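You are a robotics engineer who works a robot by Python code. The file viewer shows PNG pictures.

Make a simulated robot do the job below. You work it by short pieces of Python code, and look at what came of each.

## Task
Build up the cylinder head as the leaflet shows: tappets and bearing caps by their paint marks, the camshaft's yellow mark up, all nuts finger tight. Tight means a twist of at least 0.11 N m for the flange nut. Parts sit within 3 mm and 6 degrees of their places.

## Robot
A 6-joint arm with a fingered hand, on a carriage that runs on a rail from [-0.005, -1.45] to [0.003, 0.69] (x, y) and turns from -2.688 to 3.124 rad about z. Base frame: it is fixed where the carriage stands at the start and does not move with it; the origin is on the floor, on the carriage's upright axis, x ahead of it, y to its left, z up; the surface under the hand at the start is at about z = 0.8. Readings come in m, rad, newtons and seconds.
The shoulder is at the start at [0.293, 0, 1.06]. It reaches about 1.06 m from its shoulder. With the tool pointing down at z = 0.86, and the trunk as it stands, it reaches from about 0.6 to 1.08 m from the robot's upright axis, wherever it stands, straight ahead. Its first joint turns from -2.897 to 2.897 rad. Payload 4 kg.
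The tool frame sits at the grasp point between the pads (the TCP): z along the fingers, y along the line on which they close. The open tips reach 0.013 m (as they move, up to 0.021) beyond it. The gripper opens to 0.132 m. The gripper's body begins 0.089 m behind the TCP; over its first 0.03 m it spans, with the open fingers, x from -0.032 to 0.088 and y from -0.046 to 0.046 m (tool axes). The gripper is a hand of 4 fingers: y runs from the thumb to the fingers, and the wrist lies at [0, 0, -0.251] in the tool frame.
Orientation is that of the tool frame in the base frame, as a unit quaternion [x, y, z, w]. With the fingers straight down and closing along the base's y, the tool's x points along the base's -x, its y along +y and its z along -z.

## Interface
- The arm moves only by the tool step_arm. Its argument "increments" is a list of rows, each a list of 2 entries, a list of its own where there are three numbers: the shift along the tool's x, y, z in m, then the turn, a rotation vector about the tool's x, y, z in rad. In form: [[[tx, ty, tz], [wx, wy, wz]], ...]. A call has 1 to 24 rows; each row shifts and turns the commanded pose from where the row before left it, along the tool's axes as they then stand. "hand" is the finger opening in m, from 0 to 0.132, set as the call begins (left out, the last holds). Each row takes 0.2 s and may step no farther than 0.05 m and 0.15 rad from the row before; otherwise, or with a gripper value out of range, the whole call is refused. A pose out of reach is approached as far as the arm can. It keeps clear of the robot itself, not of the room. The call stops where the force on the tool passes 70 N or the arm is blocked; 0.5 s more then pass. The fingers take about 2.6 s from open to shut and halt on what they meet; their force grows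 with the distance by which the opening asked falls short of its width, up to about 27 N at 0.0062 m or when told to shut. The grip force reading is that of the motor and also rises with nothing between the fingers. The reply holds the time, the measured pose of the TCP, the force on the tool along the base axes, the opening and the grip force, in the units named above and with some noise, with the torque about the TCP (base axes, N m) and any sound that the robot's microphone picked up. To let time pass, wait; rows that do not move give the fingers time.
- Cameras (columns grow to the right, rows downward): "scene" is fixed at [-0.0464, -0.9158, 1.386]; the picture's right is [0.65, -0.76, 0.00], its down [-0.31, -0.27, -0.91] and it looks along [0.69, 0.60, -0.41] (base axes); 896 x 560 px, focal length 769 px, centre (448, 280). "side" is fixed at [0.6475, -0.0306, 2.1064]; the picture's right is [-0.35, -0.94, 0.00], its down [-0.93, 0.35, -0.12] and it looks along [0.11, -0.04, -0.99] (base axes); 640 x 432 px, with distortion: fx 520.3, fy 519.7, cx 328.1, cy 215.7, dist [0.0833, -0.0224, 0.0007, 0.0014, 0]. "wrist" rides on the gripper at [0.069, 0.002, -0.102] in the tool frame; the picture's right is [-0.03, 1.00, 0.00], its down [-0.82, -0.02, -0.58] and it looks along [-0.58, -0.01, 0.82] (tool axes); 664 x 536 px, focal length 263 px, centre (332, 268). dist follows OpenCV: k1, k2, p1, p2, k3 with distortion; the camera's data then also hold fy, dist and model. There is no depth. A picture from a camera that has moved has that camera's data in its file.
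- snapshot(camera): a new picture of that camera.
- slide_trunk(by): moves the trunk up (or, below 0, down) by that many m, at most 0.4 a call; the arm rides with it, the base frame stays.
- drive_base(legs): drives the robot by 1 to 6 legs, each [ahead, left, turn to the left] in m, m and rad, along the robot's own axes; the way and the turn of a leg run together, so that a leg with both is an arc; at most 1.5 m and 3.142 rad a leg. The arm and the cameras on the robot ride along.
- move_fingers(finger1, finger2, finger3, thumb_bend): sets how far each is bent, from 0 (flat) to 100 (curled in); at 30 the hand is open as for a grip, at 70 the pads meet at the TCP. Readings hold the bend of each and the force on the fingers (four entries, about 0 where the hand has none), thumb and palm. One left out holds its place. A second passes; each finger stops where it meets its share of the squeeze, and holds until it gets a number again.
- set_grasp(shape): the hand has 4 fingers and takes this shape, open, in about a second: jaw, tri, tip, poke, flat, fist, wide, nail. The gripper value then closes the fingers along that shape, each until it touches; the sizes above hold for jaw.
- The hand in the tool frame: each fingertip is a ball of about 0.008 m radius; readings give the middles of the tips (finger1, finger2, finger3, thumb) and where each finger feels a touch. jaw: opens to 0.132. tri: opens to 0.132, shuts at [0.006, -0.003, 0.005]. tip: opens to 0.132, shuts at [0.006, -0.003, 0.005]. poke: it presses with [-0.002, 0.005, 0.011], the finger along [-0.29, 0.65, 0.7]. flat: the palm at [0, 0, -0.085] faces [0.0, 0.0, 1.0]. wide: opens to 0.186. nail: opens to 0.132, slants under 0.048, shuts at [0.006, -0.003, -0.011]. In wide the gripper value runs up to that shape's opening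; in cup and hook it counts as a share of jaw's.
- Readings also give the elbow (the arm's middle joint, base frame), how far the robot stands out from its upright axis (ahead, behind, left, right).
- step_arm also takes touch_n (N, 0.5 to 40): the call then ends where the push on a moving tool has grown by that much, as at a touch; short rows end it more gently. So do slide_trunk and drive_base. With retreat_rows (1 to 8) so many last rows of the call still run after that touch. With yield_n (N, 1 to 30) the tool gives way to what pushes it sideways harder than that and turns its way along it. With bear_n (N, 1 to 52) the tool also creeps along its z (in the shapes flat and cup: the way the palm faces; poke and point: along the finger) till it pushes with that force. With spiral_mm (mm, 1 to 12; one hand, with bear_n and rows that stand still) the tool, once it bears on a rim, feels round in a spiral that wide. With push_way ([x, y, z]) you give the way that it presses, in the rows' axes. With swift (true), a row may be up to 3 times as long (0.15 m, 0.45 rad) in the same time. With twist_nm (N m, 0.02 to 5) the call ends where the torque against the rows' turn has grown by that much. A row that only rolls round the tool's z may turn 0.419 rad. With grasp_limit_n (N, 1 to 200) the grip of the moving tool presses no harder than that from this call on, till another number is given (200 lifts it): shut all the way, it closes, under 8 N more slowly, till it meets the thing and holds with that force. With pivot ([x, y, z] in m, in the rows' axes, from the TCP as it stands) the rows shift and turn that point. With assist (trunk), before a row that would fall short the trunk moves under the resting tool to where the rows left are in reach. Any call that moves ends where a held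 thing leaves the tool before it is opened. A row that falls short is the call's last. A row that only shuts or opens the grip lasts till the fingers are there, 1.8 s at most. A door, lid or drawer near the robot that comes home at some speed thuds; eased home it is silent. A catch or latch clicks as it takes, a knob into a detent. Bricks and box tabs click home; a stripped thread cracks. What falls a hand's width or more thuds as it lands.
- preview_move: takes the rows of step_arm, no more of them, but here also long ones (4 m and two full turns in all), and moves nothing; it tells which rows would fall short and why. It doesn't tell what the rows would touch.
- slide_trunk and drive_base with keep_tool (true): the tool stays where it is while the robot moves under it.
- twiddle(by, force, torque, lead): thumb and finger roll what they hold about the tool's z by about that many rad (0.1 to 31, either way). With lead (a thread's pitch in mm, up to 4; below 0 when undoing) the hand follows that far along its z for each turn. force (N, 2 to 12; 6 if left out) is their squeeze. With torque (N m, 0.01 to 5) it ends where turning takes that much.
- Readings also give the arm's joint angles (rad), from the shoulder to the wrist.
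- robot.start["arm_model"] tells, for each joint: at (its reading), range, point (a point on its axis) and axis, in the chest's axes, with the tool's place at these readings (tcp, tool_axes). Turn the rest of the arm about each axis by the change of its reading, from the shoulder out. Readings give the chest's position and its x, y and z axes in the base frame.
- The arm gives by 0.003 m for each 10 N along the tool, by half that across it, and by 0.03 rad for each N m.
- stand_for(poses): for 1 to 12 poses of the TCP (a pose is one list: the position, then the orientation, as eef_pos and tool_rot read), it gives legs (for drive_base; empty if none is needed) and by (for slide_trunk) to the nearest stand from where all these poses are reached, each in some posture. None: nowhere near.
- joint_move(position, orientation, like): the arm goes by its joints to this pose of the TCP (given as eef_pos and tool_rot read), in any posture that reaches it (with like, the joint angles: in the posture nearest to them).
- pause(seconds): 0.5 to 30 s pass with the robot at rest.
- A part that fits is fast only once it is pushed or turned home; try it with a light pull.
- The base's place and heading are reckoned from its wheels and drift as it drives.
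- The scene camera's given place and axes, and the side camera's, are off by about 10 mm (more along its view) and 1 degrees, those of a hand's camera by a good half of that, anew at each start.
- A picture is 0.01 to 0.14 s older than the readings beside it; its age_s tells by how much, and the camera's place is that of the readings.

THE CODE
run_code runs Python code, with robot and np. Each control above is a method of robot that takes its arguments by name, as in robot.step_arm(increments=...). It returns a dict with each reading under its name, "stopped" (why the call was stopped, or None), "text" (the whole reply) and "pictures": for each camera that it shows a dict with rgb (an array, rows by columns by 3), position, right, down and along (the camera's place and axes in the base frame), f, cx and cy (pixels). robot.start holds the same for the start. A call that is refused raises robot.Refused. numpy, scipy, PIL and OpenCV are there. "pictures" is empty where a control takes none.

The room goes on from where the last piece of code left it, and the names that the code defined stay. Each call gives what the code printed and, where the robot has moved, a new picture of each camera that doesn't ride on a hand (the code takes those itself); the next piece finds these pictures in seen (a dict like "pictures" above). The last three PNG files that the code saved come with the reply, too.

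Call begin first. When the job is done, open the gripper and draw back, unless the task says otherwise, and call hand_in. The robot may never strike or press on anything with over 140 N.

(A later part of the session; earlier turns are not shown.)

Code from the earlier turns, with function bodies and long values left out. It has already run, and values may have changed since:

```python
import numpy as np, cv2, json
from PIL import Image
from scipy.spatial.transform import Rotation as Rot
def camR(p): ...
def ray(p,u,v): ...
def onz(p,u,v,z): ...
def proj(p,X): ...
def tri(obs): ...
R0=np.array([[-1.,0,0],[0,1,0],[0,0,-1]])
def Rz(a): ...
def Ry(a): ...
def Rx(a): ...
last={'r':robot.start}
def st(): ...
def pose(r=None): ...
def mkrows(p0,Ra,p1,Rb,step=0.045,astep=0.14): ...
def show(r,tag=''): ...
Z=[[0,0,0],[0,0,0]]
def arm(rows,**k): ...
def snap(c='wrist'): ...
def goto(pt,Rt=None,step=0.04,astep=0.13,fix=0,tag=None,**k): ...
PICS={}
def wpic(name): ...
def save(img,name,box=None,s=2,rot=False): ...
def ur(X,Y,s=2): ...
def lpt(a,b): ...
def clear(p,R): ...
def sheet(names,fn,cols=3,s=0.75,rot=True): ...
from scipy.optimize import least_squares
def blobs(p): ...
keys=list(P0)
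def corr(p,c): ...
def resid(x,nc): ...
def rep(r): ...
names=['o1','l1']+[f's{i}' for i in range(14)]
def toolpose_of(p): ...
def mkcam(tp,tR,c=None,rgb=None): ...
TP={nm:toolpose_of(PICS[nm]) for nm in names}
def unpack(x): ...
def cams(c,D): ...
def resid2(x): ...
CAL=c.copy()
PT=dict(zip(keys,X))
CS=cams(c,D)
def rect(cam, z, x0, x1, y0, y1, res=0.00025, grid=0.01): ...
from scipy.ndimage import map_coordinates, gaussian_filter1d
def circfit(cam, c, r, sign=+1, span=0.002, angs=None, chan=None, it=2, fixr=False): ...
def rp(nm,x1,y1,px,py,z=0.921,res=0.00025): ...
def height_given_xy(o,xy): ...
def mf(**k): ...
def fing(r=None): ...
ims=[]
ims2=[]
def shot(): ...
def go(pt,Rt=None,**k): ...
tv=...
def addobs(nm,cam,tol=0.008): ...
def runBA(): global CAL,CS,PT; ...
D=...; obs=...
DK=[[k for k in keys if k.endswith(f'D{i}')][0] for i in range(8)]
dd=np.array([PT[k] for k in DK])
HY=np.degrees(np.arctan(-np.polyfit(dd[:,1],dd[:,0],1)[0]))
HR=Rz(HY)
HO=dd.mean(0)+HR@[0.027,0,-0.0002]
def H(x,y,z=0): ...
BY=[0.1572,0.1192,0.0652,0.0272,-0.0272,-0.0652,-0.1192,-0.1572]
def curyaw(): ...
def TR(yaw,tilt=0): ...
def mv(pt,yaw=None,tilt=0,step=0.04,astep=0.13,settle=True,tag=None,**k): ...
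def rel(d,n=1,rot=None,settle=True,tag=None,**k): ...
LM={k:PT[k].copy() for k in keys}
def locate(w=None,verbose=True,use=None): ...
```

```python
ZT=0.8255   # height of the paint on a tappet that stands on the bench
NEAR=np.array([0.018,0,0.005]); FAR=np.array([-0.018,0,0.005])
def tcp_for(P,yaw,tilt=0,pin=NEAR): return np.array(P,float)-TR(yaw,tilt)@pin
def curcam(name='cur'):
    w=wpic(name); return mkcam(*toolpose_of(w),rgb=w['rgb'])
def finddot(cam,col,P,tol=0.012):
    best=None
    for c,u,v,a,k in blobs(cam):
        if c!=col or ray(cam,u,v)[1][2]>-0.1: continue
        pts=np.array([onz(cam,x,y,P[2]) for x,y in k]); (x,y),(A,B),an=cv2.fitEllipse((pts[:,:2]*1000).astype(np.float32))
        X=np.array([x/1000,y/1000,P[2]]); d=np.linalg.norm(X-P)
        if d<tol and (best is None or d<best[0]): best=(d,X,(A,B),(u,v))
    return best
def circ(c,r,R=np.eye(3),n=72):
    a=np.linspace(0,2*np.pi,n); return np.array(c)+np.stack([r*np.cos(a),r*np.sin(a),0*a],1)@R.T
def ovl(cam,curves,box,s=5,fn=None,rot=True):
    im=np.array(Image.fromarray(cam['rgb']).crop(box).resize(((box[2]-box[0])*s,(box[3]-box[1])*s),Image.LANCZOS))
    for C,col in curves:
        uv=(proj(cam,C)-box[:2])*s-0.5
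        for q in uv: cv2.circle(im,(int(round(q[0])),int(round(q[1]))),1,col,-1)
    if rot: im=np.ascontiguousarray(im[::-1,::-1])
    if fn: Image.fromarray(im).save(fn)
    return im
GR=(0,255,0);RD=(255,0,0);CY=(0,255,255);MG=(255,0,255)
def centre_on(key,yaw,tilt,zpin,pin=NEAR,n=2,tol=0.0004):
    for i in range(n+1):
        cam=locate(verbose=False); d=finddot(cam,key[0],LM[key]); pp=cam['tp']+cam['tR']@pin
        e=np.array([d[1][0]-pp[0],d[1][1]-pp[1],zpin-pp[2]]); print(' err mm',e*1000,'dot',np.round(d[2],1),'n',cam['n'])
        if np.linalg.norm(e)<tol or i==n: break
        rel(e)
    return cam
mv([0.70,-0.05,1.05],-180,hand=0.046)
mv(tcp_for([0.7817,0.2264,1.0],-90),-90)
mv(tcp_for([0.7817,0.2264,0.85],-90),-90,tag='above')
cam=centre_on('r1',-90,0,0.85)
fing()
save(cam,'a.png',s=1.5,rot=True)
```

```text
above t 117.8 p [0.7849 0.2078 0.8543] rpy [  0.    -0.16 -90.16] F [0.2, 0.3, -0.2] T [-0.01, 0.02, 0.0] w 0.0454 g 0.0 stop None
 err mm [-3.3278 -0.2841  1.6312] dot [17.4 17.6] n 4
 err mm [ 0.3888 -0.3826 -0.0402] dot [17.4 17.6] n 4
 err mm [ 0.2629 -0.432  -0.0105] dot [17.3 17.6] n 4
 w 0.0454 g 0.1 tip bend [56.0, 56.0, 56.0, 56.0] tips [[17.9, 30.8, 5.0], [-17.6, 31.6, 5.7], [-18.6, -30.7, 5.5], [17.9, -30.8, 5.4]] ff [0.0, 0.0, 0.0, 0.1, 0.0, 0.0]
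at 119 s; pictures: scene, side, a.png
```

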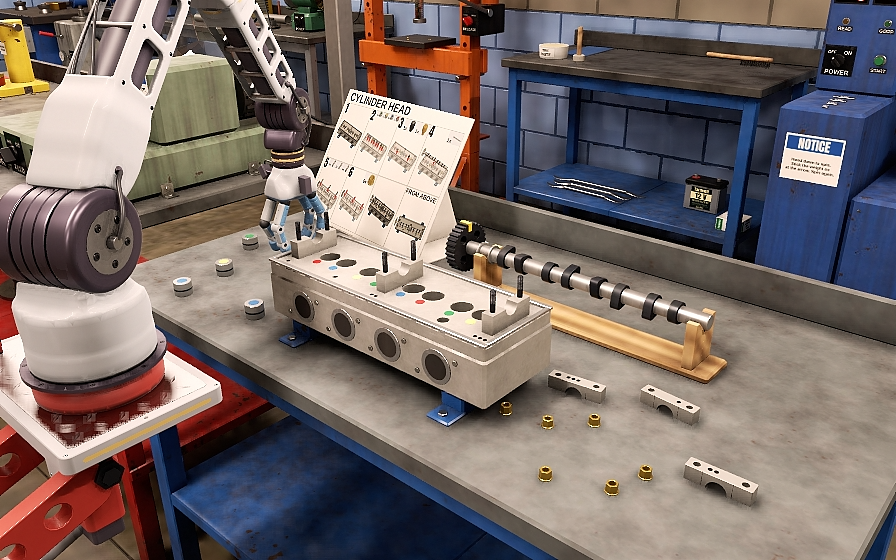

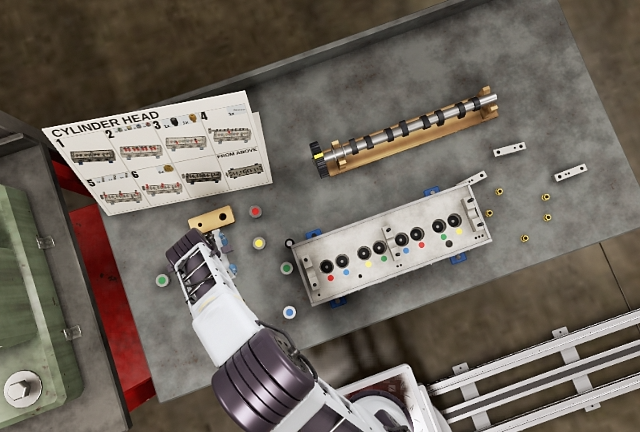

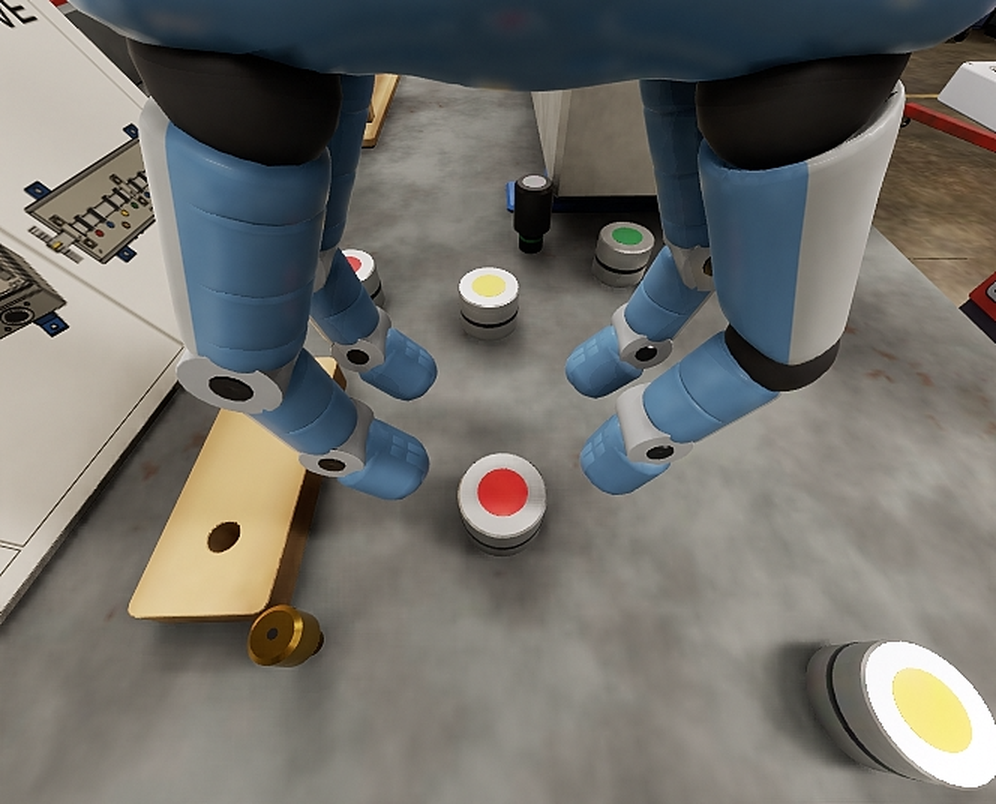

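```python
rel([0,0,0.8193-0.85],n=3,touch_n=4,tag='down')
cam=centre_on('r1',-90,0,0.8193,n=1,tol=0.0007)
r=arm([Z],hand=0.0,grasp_limit_n=16); r=arm([Z,Z]); show(r,'grip'); fing(); print(r['text'][-700:])
def tapcurves(top,R=np.eye(3)):
    up=R[:,2]; return [(circ(top,0.0088,R),GR),(circ(top-up*0.001,0.016,R),CY),(circ(top-up*0.0235,0.016,R),MG)]
cam1=locate(use=['y1','g2','y2','r2']); d=finddot(cam1,'r',LM['r1']); print(d); 
inh=cam1['tR'].T@(d[1]-cam1['tp']); print('in hand',inh)
rel([0,0,0.03],n=3,tag='up'); fing()
cam2=curcam(); top=cam2['tp']+cam2['tR']@inh; print(finddot(cam2,'r',top),top)
box=(250,190,410,320)
Image.fromarray(np.hstack([ovl(cam1,tapcurves(d[1]),box),ovl(cam2,tapcurves(top),box)])).save('a.png')
```

```text
down t 120.4 p [0.7804 0.208  0.8247] rpy [  0.    -0.16 -90.16] F [0.0, -0.8, -0.2] T [0.01, 0.02, 0.03] w 0.0454 g 0.0 stop None
 err mm [ 0.3156 -0.3673 -0.5666] dot [17.3 17.5] n 3
 err mm [ 0.201  -0.3355 -0.297 ] dot [17.3 17.5] n 3
grip t 123.5 p [0.7805 0.208  0.8242] rpy [  0.    -0.16 -90.16] F [-0.1, -0.1, -0.5] T [-0.01, 0.02, -0.01] w 0.0181 g 16.3 stop None
 w 0.0181 g 16.3 tip bend [62.0, 71.0, 72.0, 62.0] tips [[17.3, 22.6, 5.3], [-17.7, 5.8, 4.1], [-17.5, -4.5, 3.9], [17.8, -19.7, 4.7]] ff [11.7, 0.0, 0.1, 0.1, 11.7, 0.1]

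width: 0.0181
grasp_force: 16.3
shape: tip
bend: [62.0, 71.0, 72.0, 62.0]
finger forces: [11.7, 0.0, 0.1, 0.1, 11.7, 0.1]
fingertips: [[0.0173, 0.0226, 0.0053], [-0.0177, 0.0058, 0.0041], [-0.0175, -0.0045, 0.0039], [0.0178, -0.0197, 0.0047]]
touch: [[0.0182, 0.0172, 0.0048], -, -, [0.0191, -0.0151, 0.005]]
joint angles: [-0.405, 0.661, 0.0, 1.904, -0.003, 0.574, 0.412]
elbow: [0.562, 0.1146, 1.3713]
joints allow a turn about the tool's z of: [2.618, -3.316]
trunk travel left (down, up): [-0.375, 0.253]
robot x, y, heading: [-0.0019, 0.0001, -0.002]
stands out: [0.842, 0.3, 0.92, 1.681]
chest position: [0.2928, -0.0012, 1.0601]
chest axes: [[1.0, 0.0, 0.0], [0.0, 1.0, 0.0], [0.0, 0.0, 1.0]]
 loc ['y1'] d [ 0.4846  0.0584 -0.0968  0.0421  0.0043  0.2027] res 0.04 tp [0.7814 0.2081 0.8242]
(np.float64(0.0009147596528935084), array([0.7822, 0.2256, 0.8255]), (17.30686378479004, 17.420989990234375), (328.9438389343021, 235.55086285195276))
in hand [ 0.0175  0.0008 -0.0014]
up t 124.5 p [0.7811 0.208  0.8547] rpy [ -0.16   0.32 -90.24] F [0.1, 0.2, 0.1] T [0.01, 0.04, 0.04] w 0.0181 g 15.8 stop None
 w 0.0181 g 15.8 tip bend [62.0, 72.0, 72.0, 62.0] tips [[17.3, 22.6, 5.3], [-17.7, 5.8, 4.1], [-17.5, -4.5, 3.9], [17.8, -19.7, 4.7]] ff [14.2, 0.0, 0.1, 0.1, 14.2, 0.0]
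(np.float64(3.0562031265660196e-05), array([0.7821, 0.2256, 0.8558]), (17.22231101989746, 17.445995330810547), (328.9676662123277, 235.62358019082237)) [0.7821 0.2257 0.8558]
at 125 s; pictures: scene, side, a.png
```

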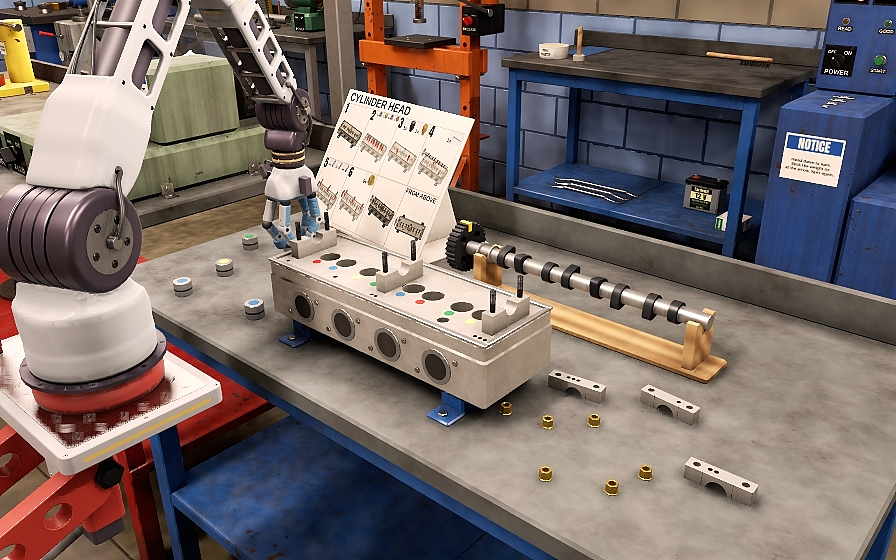

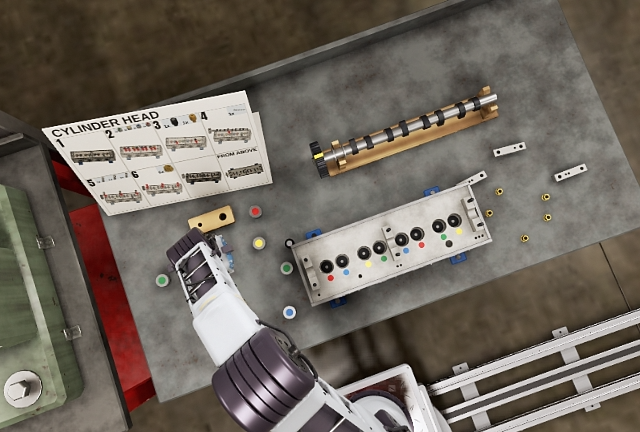

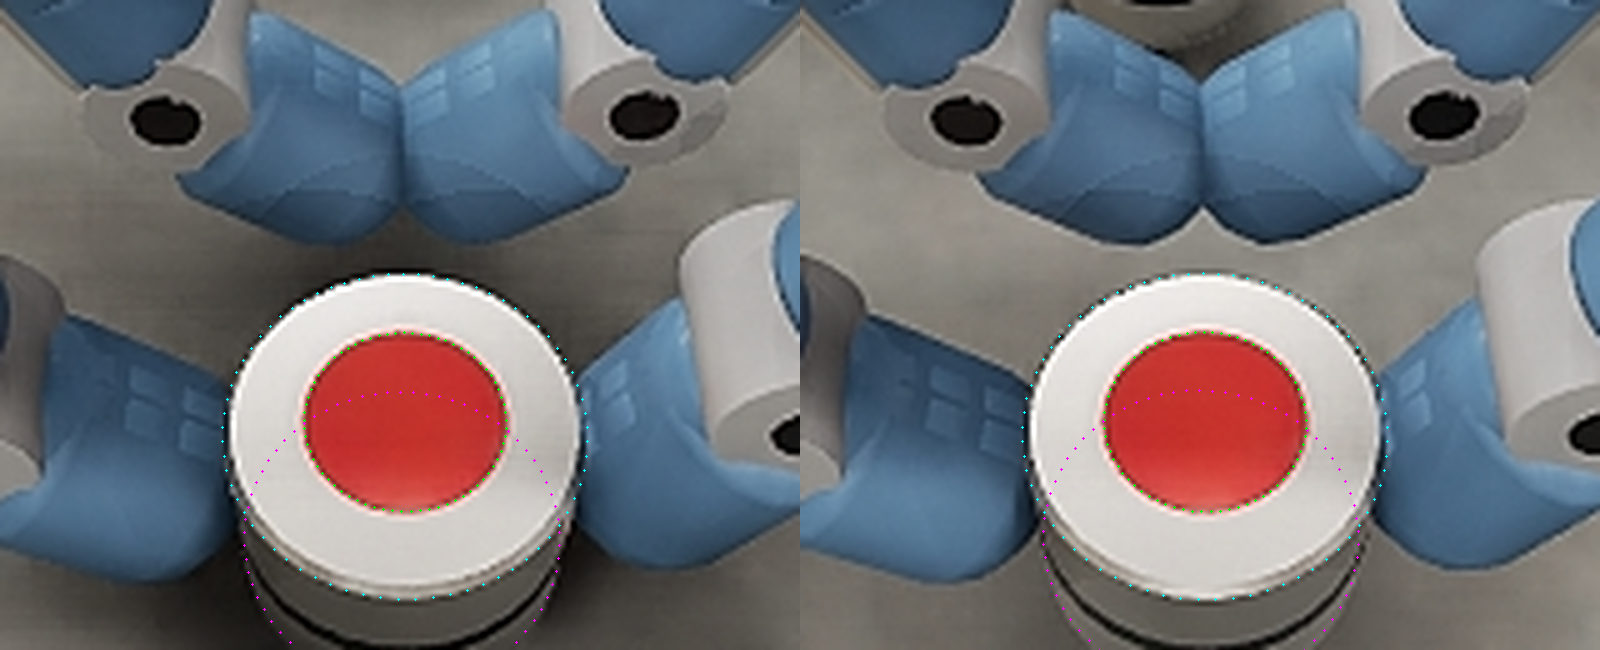

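```python
del LM['r1']
TH=0.024
def align(inh,target,n=3,tol=0.00035,gain=1.0):
    for i in range(n+1):
        cam=locate(verbose=False); top=cam['tp']+cam['tR']@inh; e=np.array(target)-top
        print(' align err mm',e*1000,'n',cam['n'],'tilt',np.round(Rot.from_matrix(cam['tR']@TR(curyaw()).T).as_euler('xyz',degrees=True),2))
        if np.linalg.norm(e[:2])<tol and abs(e[2])<0.001 or i==n: break
        rel(e*gain)
    return cam
p,R=pose(); mv([p[0],p[1],1.03],-90)
mv(tcp_for(H(0,BY[0],0.11),-90,0,inh),-90)
cam=align(inh,H(0,BY[0],0.11),n=1,tol=0.001)
rel([0,0,-0.11+TH+0.012],n=4,touch_n=4)
cam=align(inh,H(0,BY[0],TH+0.006)); fing()
top=cam['tp']+cam['tR']@inh
ovl(cam,tapcurves(top)+[(circ(H(0,BY[i]),0.01625),RD) for i in range(3)],(170,130,500,380),4,'a.png'); None
```

```text
align err mm [ 1.5382  1.2047 -1.0498] n 6 tilt [-0.04  0.05 -0.09]
 align err mm [-0.9637 -0.6856  0.3544] n 6 tilt [-0.13  0.21 -0.05]
 align err mm [-2.691  -0.3394 -5.9217] n 3 tilt [-0.17  0.24 -0.01]
 align err mm [ 0.0946 -0.2297 -0.0799] n 3 tilt [-0.13  0.17 -0.07]
 w 0.0182 g 15.7 tip bend [62.0, 72.0, 72.0, 62.0] tips [[17.4, 20.6, 4.1], [-17.7, 5.8, 4.1], [-17.5, -4.5, 3.9], [17.8, -19.7, 4.7]] ff [14.7, 0.1, 0.1, 0.1, 14.6, 0.0]
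at 133 s; pictures: scene, side, a.png
```

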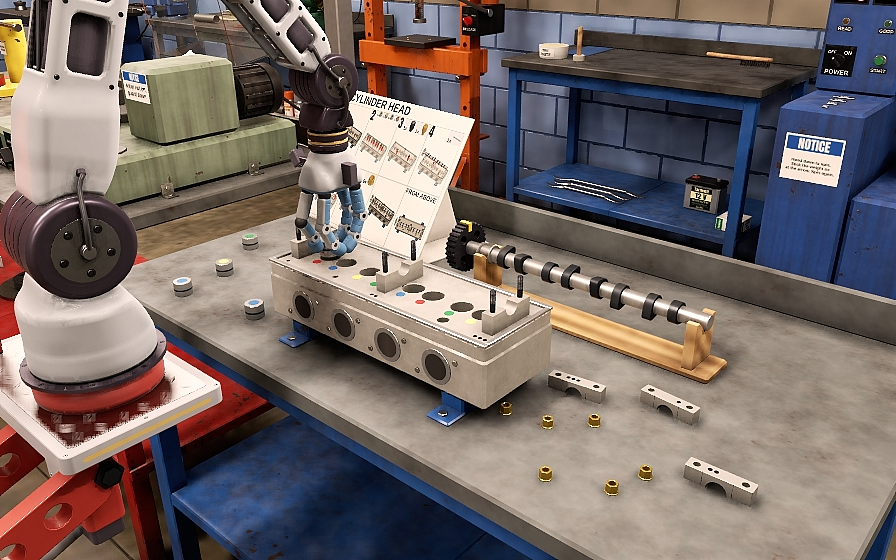

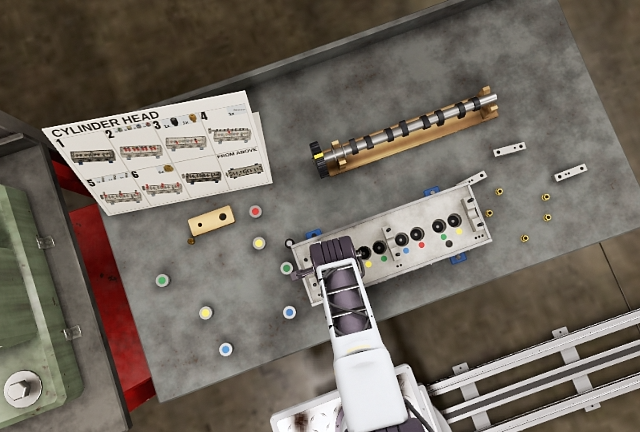

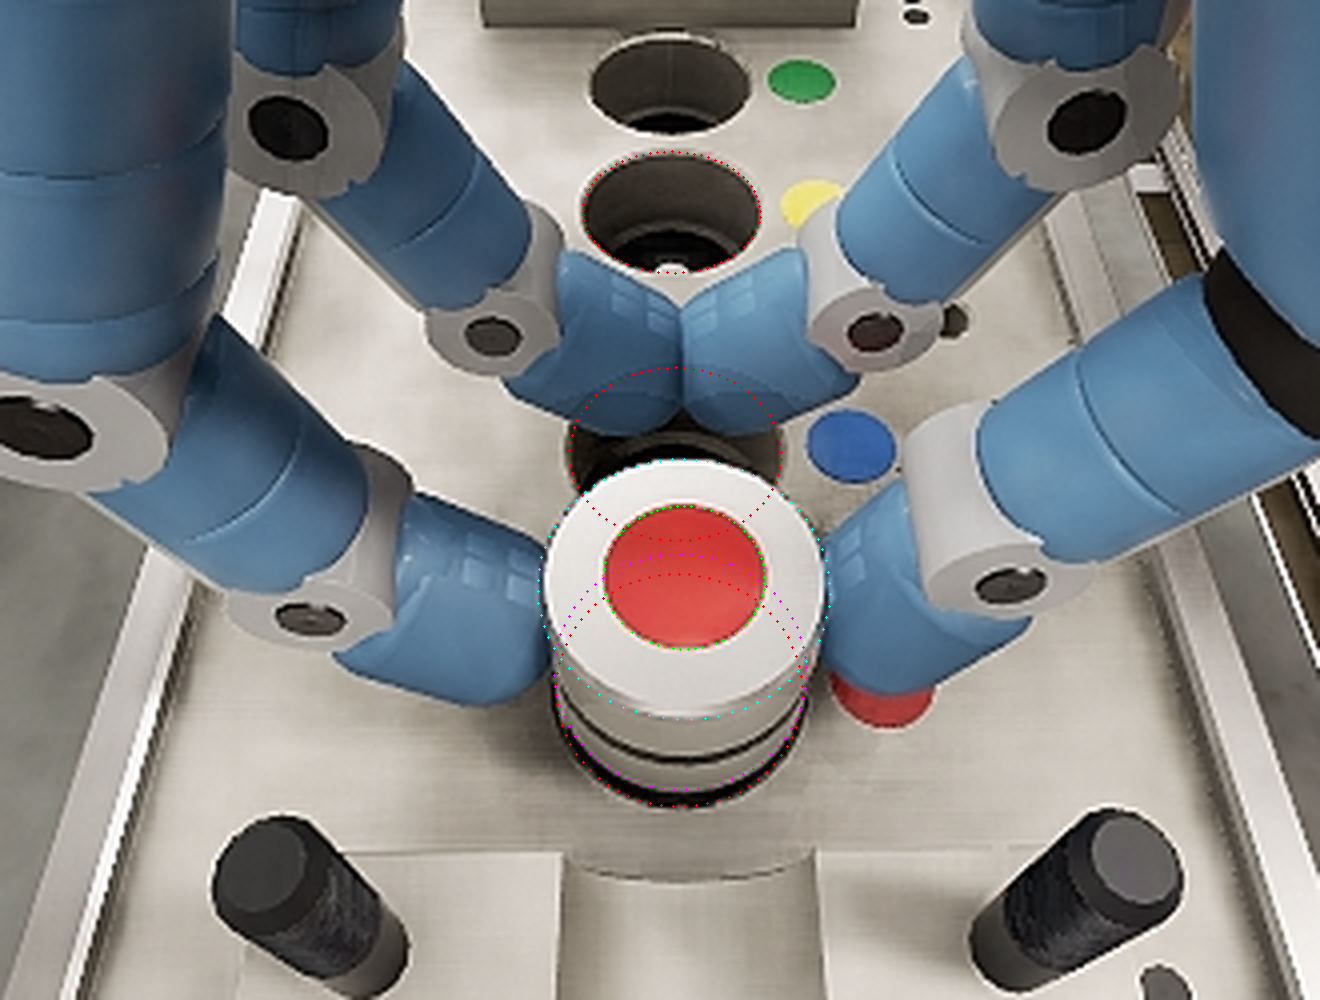

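```python
r=rel([0,0,-0.004],n=2,touch_n=5,tag='1')
cam=align(inh,H(0,BY[0],TH+0.002),n=0)
r=rel([0,0,-0.0105],n=5,touch_n=5,tag='2')
cam=align(inh,H(0,BY[0],TH-0.0085),n=0); fing()
top=cam['tp']+cam['tR']@inh
ovl(cam,tapcurves(top)+[(circ(H(0,BY[i]),0.01625),RD) for i in range(3)],(230,160,430,300),4,'a.png'); None
```

```text
1 t 133.4 p [ 0.6695 -0.0426  0.9442] rpy [ -0.16  -0.16 -89.59] F [-0.2, -0.3, -0.9] T [0.01, 0.04, 0.01] w 0.0182 g 16.2 stop None
 align err mm [-0.1623 -0.3491  0.2575] n 3 tilt [-0.12  0.22 -0.04]
2 t 134.8 p [ 0.6675 -0.0435  0.9397] rpy [ -0.24  -0.08 -89.76] F [0.5, -0.9, -0.3] T [-0.04, -0.04, -0.04] w 0.0183 g 15.6 stop stopped in row 4: the force on the tool changed by as much as was asked; the commanded pose now lies on the row's line, as far along as the tool got
 align err mm [ 0.729  -0.5128 -6.929 ] n 4 tilt [-0.12  0.22  0.09]
 w 0.0183 g 15.6 tip bend [62.0, 72.0, 72.0, 62.0] tips [[17.4, 20.6, 4.1], [-17.7, 5.8, 4.1], [-17.5, -4.5, 3.9], [17.8, -19.7, 4.7]] ff [15.9, 0.0, 0.1, 0.0, 14.8, 0.0]
at 135 s; pictures: scene, side, a.png
```

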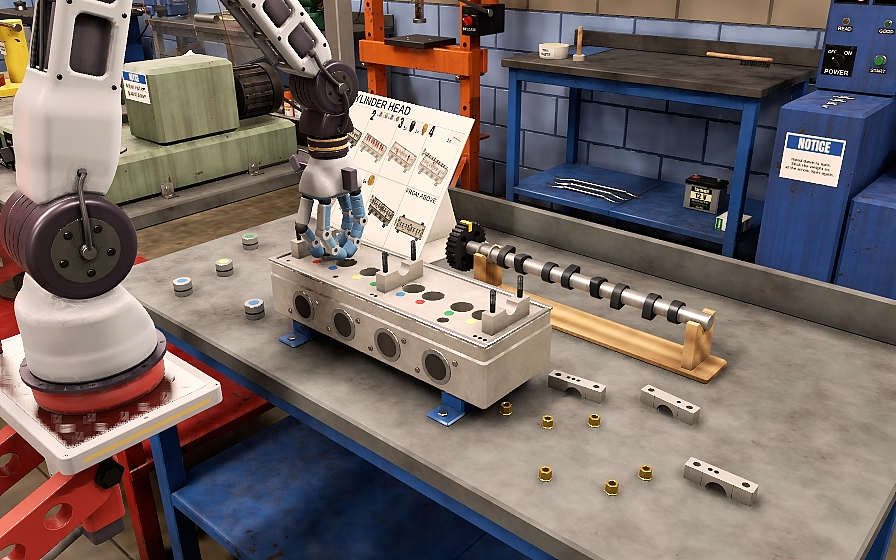

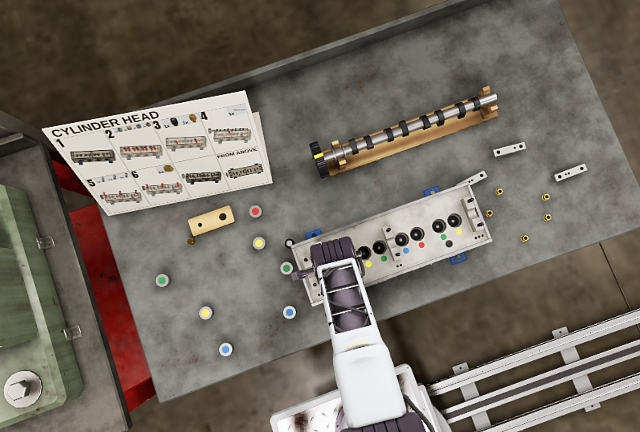

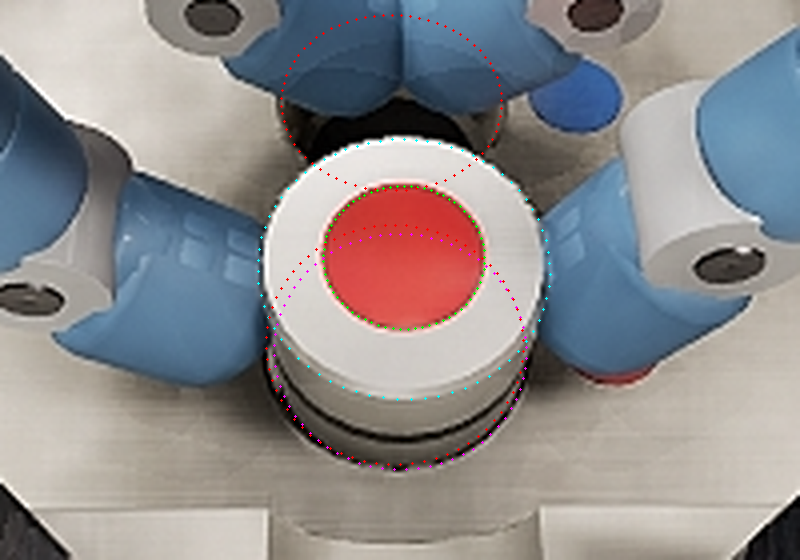

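```python
# circles of the head: name -> (centre, radius, kind)
c7=mkcam(CS['s7']['tp'],CS['s7']['tR'],rgb=PICS['s7']['rgb']); c13=CS['s13']
CIRC={}
for i in range(8):
    CIRC[f'bore{i}']=(H(0,BY[i]),0.01625,'dark'); CIRC[f'dot{i}']=(H(-0.027,BY[i]*1.0,0.0002),0.0069,'sat')
def hl(P): return (np.array(P)-HO)@HR
for nm,cam_,xy,r in [('small',c7,(0.6241,-0.0903),0.0043),('large',c13,(0.6231,-0.308),0.0082),('m1',c7,(0.6165,0.012),0.0028),('m2a',c7,(0.6157,-0.1785),0.0028),('m2b',c7,(0.6157,-0.1865),0.0028),('m3a',c13,(0.6147,-0.3695),0.0028),('m3b',c13,(0.6147,-0.3775),0.0028),('m3c',c13,(0.6147,-0.3855),0.0028)]:
    c,rr,e=circfit(cam_,[*xy,HO[2]],r,span=0.0015,it=3); print(nm,hl(c)*1000,round(rr*1000,2),round(e*1000,2)); CIRC[nm]=(c,rr,'dark')
for i in range(8):
    cam_=c7 if i<4 else c13
    c,rr,e=circfit(cam_,H(0,BY[i]),0.01625); c2,r2,e2=circfit(cam_,H(-0.027,BY[i],0.0002),0.007,sign=-1,chan=lambda g:g.max(2)-g.min(2)); print(i,hl(c)*1000,round(rr*1000,2),hl(c2)*1000,round(r2*1000,2))
def fingermask(rgb):
    hsv=cv2.cvtColor(rgb,cv2.COLOR_RGB2HSV); m=((hsv[...,0]>97)&(hsv[...,0]<112)&(hsv[...,1]>60)).astype(np.uint8)
    n,lab,stt,_=cv2.connectedComponentsWithStats(m); big=np.isin(lab,[i for i in range(1,n) if stt[i,4]>700])
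    return cv2.dilate(big.astype(np.uint8),np.ones((7,7),np.uint8))>0
def hullmask(cam,pts,grow=3):
    m=np.zeros(cam['rgb'].shape[:2],np.uint8); cv2.fillConvexPoly(m,cv2.convexHull(np.round(proj(cam,pts)-0.5).astype(np.int32)),1)
    return cv2.dilate(m,np.ones((2*grow+1,2*grow+1),np.uint8))>0
def locate2(w=None,held=None,verbose=True,skip=(),extra=None):
    w=w or wpic('cur'); tp,tR=toolpose_of(w); rgb=w['rgb']; g=rgb.astype(float)
    ch={'dark':g.mean(2),'sat':-(g.max(2)-g.min(2))}; ch['light']=-ch['dark']
    mask=fingermask(rgb)
    if held is not None: mask|=hullmask(mkcam(tp,tR,rgb=rgb),held@tR.T+tp)
    def mk(x): return mkcam(tp+x[:3],Rot.from_rotvec(x[3:]).as_matrix()@tR,rgb=rgb)
    P=[];N=[];K=[]
    for k,(c,r,kind) in {**CIRC,**(extra or {})}.items():
        if k in skip: continue
        n=int(np.clip(r*2500,10,36)); a=np.arange(n)*2*np.pi/n; d=np.stack([np.cos(a),np.sin(a),0*a],1)
        P.append(c+r*d); N.append(np.stack([-np.sin(a),np.cos(a),0*a],1)); K+=[kind]*n
    P=np.vstack(P);T=np.vstack(N);K=np.array(K); O=np.cross(T,[0,0,1]); x=np.zeros(6)
    for span,fs in ((5,1.0),(3,0.5),(2,0.3),(1.5,0.25)):
        cam=mk(x); uv=proj(cam,P); t=proj(cam,P+T*1e-4)-uv; t/=np.linalg.norm(t,axis=1)[:,None]; nn=np.stack([t[:,1],-t[:,0]],1)
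        o=proj(cam,P+O*1e-4)-uv; nn*=np.sign((nn*o).sum(1))[:,None]
        dep=(P-cam['position'])@cam['along']
        ok=(dep>0.03)&(dep<0.35)&(uv[:,0]>6)&(uv[:,0]<658)&(uv[:,1]>6)&(uv[:,1]<530)
        ok[ok]&=~mask[uv[ok,1].astype(int),uv[ok,0].astype(int)]
        ss=np.arange(-span-0.5,span+0.51,0.125); Q=uv[:,None]+nn[:,None]*ss[None,:,None]-0.5; d=np.zeros(Q.shape[:2])
        for kind in ch:
            m=ok&(K==kind)
            if m.any(): d[m]=gaussian_filter1d(map_coordinates(ch[kind],[Q[m,:,1],Q[m,:,0]],order=1,mode='nearest'),4,axis=1,order=1,mode='nearest')*8
        j=d.argmax(1); ok&=(j>2)&(j<len(ss)-3)&(d.max(1)>18); tgt=(uv+nn*ss[j][:,None])[ok]; n_=nn[ok]; P_=P[ok]
        def f(x): return np.concatenate([((proj(mk(x),P_)-tgt)*n_).sum(1)/fs*0.5,x[:3]/0.0007*0.5,x[3:]/0.0015*0.5])
        s=least_squares(f,x,loss='cauchy',f_scale=0.5,x_scale=0.001); x=s.x
    cam=mk(x); res=np.abs(s.fun[:-6])*2*fs; cam['n']=int((res<0.4).sum())
    if verbose: print(' loc2 n',cam['n'],'of',ok.sum(),'med',np.round(np.median(res),2),'d',x*1000,'tp',cam['tp'])
    return cam
def tapheld(inh,tilt=0):
    Rt=Ry(-tilt); return np.vstack([circ(inh,0.0165,Rt),circ(inh+Rt@[0,0,TH],0.0165,Rt)])
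cam=locate2(held=tapheld(inh)); top=cam['tp']+cam['tR']@inh; print(hl(top)*1000)
ovl(cam,tapcurves(top)+[(circ(c,r),RD) for c,r,k in CIRC.values()],(200,130,460,380),4,'a.png'); None
```

```text
small [-45.8103  92.1763   0.    ] 4.23 0.07
large [ -45.8372 -125.1596    0.    ] 8.18 0.04
m1 [-53.9269 195.1447   0.    ] 2.84 0.06
m2a [-53.8699   3.9337   0.    ] 2.85 0.04
m2b [-53.8488  -4.1079   0.    ] 2.87 0.07
m3a [ -53.9306 -187.1804    0.    ] 2.85 0.04
m3b [ -53.9251 -195.2385    0.    ] 2.86 0.04
m3c [ -53.8848 -203.2294    0.    ] 2.88 0.04
0 [ -0.1094 156.9442   0.    ] 16.18 [-26.8919 157.0851   0.2   ] 6.83
1 [ -0.0065 119.0456   0.    ] 16.18 [-26.8851 119.0761   0.2   ] 6.86
2 [ 0.0225 65.2929  0.    ] 16.23 [-26.8476  65.0693   0.2   ] 6.94
3 [ 0.0059 27.4301  0.    ] 16.26 [-26.8413  27.0421   0.2   ] 6.51
4 [ -0.0154 -27.4342   0.    ] 16.27 [-26.8678 -26.941    0.2   ] 6.87
5 [ -0.0267 -65.3082   0.    ] 16.19 [-26.8646 -64.9695   0.2   ] 6.86
6 [   0.0021 -119.1666    0.    ] 16.21 [ -26.8768 -119.0318    0.2   ] 6.57
7 [  -0.0511 -156.9609    0.    ] 16.27 [ -26.8629 -157.1306    0.2   ] 6.92
 loc2 n 228 of 315 med 0.27 d [ -0.7413   0.5342   0.4651  -1.6142 -16.004    0.2049] tp [ 0.6686 -0.0423  0.9407]
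[ -0.9566 157.7215  22.7325]
at 135 s; pictures: a.png
```

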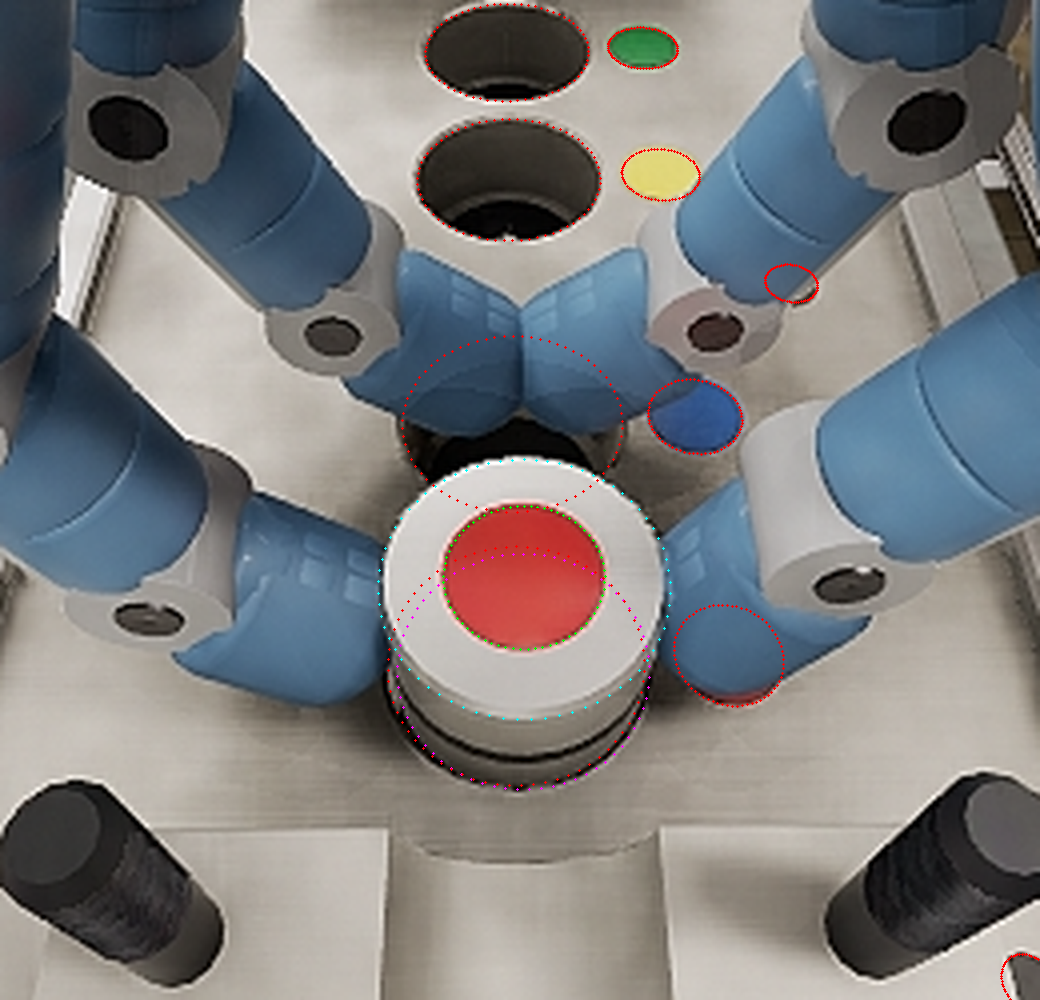

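```python
BY=[0.157,0.119,0.065,0.027,-0.027,-0.065,-0.119,-0.157]
for i in range(8):
    CIRC[f'bore{i}']=(H(0,BY[i],-0.0008),0.01625,'dark'); CIRC[f'dot{i}']=(H(-0.0269,BY[i],0.0002),0.0069,'sat')
def locate2(w=None,held=None,verbose=True,skip=(),extra=None):
    w=w or wpic('cur'); tp,tR=toolpose_of(w); rgb=w['rgb']; g=rgb.astype(float)
    ch={'dark':g.mean(2),'sat':-(g.max(2)-g.min(2))}; ch['light']=-ch['dark']
    mask=fingermask(rgb)
    if held is not None: mask|=hullmask(mkcam(tp,tR,rgb=rgb),held@tR.T+tp)
    def mk(x): return mkcam(tp+x[:3],Rot.from_rotvec(x[3:]).as_matrix()@tR,rgb=rgb)
    P=[];N=[];K=[];WT=[]
    for k,(c,r,kind) in {**CIRC,**(extra or {})}.items():
        if k in skip: continue
        n=int(np.clip(r*2500,12,30)); a=np.arange(n)*2*np.pi/n; d=np.stack([np.cos(a),np.sin(a),0*a],1)
        P.append(c+r*d); N.append(np.stack([-np.sin(a),np.cos(a),0*a],1)); K+=[kind]*n; WT+=[0.4 if k.startswith('bore') else 1.0]*n
    P=np.vstack(P);T=np.vstack(N);K=np.array(K);WT=np.array(WT); O=np.cross(T,[0,0,1]); x=np.zeros(6)
    for span,fs in ((5,1.5),(3,0.8),(2,0.4),(1.5,0.3),(1.5,0.3)):
        cam=mk(x); uv=proj(cam,P); t=proj(cam,P+T*1e-4)-uv; t/=np.linalg.norm(t,axis=1)[:,None]; nn=np.stack([t[:,1],-t[:,0]],1)
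        o=proj(cam,P+O*1e-4)-uv; nn*=np.sign((nn*o).sum(1))[:,None]
        dep=(P-cam['position'])@cam['along']
        ok=(dep>0.03)&(dep<0.30)&(uv[:,0]>6)&(uv[:,0]<658)&(uv[:,1]>6)&(uv[:,1]<530)
        ok[ok]&=~mask[uv[ok,1].astype(int),uv[ok,0].astype(int)]
        ss=np.arange(-span-0.5,span+0.51,0.125); Q=uv[:,None]+nn[:,None]*ss[None,:,None]-0.5; d=np.zeros(Q.shape[:2])
        for kind in ch:
            m=ok&(K==kind)
            if m.any(): d[m]=gaussian_filter1d(map_coordinates(ch[kind],[Q[m,:,1],Q[m,:,0]],order=1,mode='nearest'),4,axis=1,order=1,mode='nearest')*8
        j=d.argmax(1); ok&=(j>2)&(j<len(ss)-3)&(d.max(1)>18); tgt=(uv+nn*ss[j][:,None])[ok]; n_=nn[ok]; P_=P[ok]; w_=WT[ok]
        def f(x):
            e=((proj(mk(x),P_)-tgt)*n_).sum(1)/fs
            return np.concatenate([np.sign(e)*np.sqrt(np.log1p(e*e))*w_*0.6,x[:3]/0.0007,x[3:]/0.0012])
        s=least_squares(f,x,x_scale=0.001); x=s.x
    cam=mk(x); res=np.abs(((proj(cam,P_)-tgt)*n_).sum(1)); cam['n']=int((res<0.4).sum())
    if verbose: print(' loc2 n',cam['n'],'of',ok.sum(),'med',np.round(np.median(res),2),'d',x*1000,'tp',cam['tp'])
    return cam
def align(inh,target,held,n=3,tol=0.00035,gain=1.0,zfree=False):
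    for i in range(n+1):
        cam=locate2(held=held,verbose=False); top=cam['tp']+cam['tR']@inh; e=np.array(target)-top
        print(' align err mm',np.round(e*1000,2),'n',cam['n'],'tilt',np.round(Rot.from_matrix(cam['tR']@TR(curyaw()).T).as_euler('xyz',degrees=True),2))
        if zfree: e[2]=0
        if np.linalg.norm(e[:2])<tol and abs(e[2])<0.001 or i==n: break
        rel(e*gain)
    return cam
cam=locate2(held=tapheld(inh))
cam=align(inh,H(0,BY[0],TH),tapheld(inh),n=1,zfree=True)
r=rel([0,0,-0.0075],n=5,touch_n=11,tag='2')
cam=align(inh,H(0,BY[0],TH-0.0085),tapheld(inh),n=0); fing()
top=cam['tp']+cam['tR']@inh
ovl(cam,tapcurves(top)+[(circ(c,r),RD) for c,r,k in CIRC.values()],(230,160,430,300),4,'a.png'); None
```

```text
loc2 n 146 of 209 med 0.27 d [-0.2337  0.5505  0.0245 -0.337  -0.1175 -0.4288] tp [ 0.6691 -0.0423  0.9403]
 align err mm [ 0.41 -0.74  1.69] n 142 tilt [-0.1   0.21  0.04]
 align err mm [ 0.46 -0.73  1.68] n 146 tilt [-0.15  0.16  0.04]
2 t 136.6 p [ 0.67   -0.0436  0.9329] rpy [ -0.16  -0.16 -89.59] F [0.2, 0.0, 3.8] T [0.08, -0.01, 0.0] w 0.0187 g 16.1 stop None
 align err mm [-0.36 -0.77 -0.03] n 149 tilt [-0.13  0.13 -0.05]
 w 0.0187 g 16.1 tip bend [62.0, 72.0, 72.0, 62.0] tips [[17.4, 20.6, 4.1], [-17.7, 5.8, 4.1], [-17.5, -4.5, 3.9], [17.8, -19.7, 4.7]] ff [17.1, 0.0, 0.0, 0.0, 17.9, 0.1]
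at 137 s; pictures: scene, side, a.png
```

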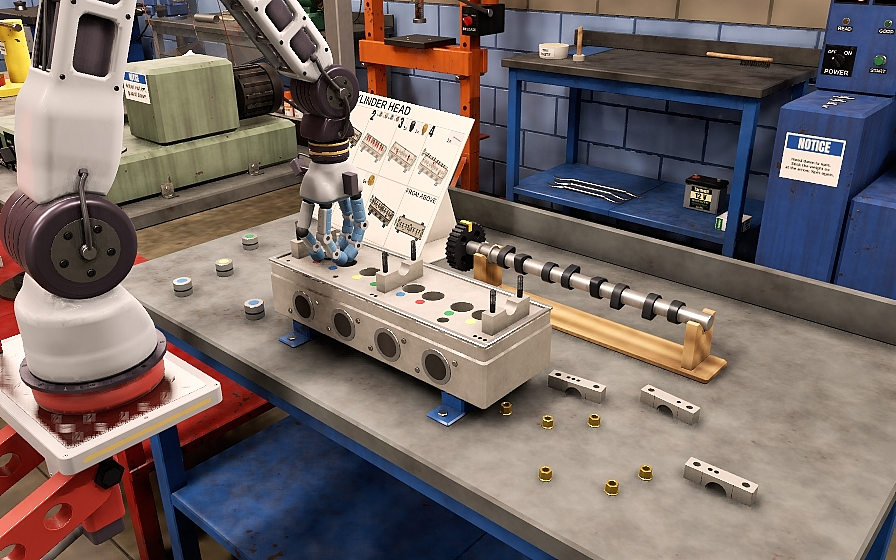

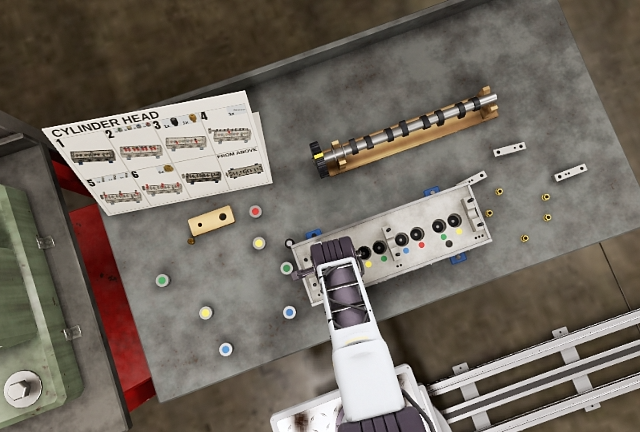

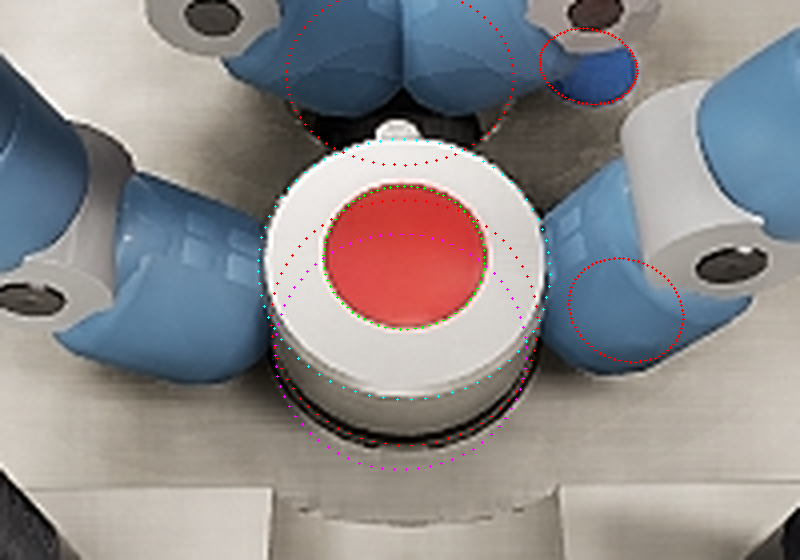

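```python
rel([0,0,0.0008])
r=arm([Z,Z],hand=0.046); print(r['text'][:900]); 
rel([0,0,0.06],n=3,tag='up')
SK=set(['bore0'])
cam=locate2(skip=SK)
def seated(cam,i):
    col=DK[i][0]; d=finddot(cam,col,H(0,BY[i],0.007),tol=0.012)
    if d is None: print('bore',i,'not seen'); return
    X=height_given_xy((cam,*d[3]),H(0,BY[i])[:2]); print('bore',i,'top over deck',np.round(hl(X)*1000,2),'dot',np.round(d[2],1))
seated(cam,0)
save(cam,'a.png',box=(200,100,460,330),s=4,rot=True)
```

```text
time: 139.4
eef_pos: [0.669, -0.0432, 0.9347]
tool_rot: [0.706, 0.709, -0.002, 0.0]
wrist_force: [-0.2, -0.3, 1.7]
mean force: [0.03, -0.03, 1.3]
torque: [0.04, -0.01, -0.01]
width: 0.0482
grasp_force: 0.1
shape: tip
bend: [54.0, 56.0, 55.0, 56.0]
finger forces: [1.3, 0.0, 0.7, 0.1, 0.0, 0.1]
fingertips: [[0.0175, 0.0343, 0.0046], [-0.0182, 0.0292, 0.0052], [-0.0184, -0.033, 0.0055], [0.0183, -0.031, 0.0047]]
touch: [[0.019, 0.0356, 0.0146], -, [-0.0177, -0.0321, 0.0143], -]
joint angles: [0.112, 0.206, 0.0, 2.307, -0.003, 0.63, -0.115]
elbow: [0.418, -0.0134, 1.4692]
joints allow a turn about the tool's z of: [3.142, -2.793]
trunk travel left (down, up): [-0.375, 0.253]
robot x, y, heading: [-0.0019, 0.0001, -0.002]
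stands out: [0.737, 0.3, 0.92, 1.681]
chest position: [0.2927, -0.0012, 1.0602]
chest axes: [[1.0, 0.0, 0.0001], [0.0, 1.0, 0.0], [-0.0001, 0.0, 1.0]]
up t 140.5 p [ 0.6697 -0.0426  0.9916] rpy [ -0.16  -0.16 -89.59] F [-0.5, 0.4, 0.2] T [-0.01, -0.05, 0.02] w 0.0467 g 0.0 stop None
 loc2 n 179 of 228 med 0.24 d [-0.7527  0.729   0.0965  0.4763  0.0788 -0.7077] tp [ 0.6698 -0.0417  0.9921]
bore 0 top over deck [ -0.19 157.01   6.73] dot [17.4 17.6]
at 140 s; pictures: scene, side, a.png
```

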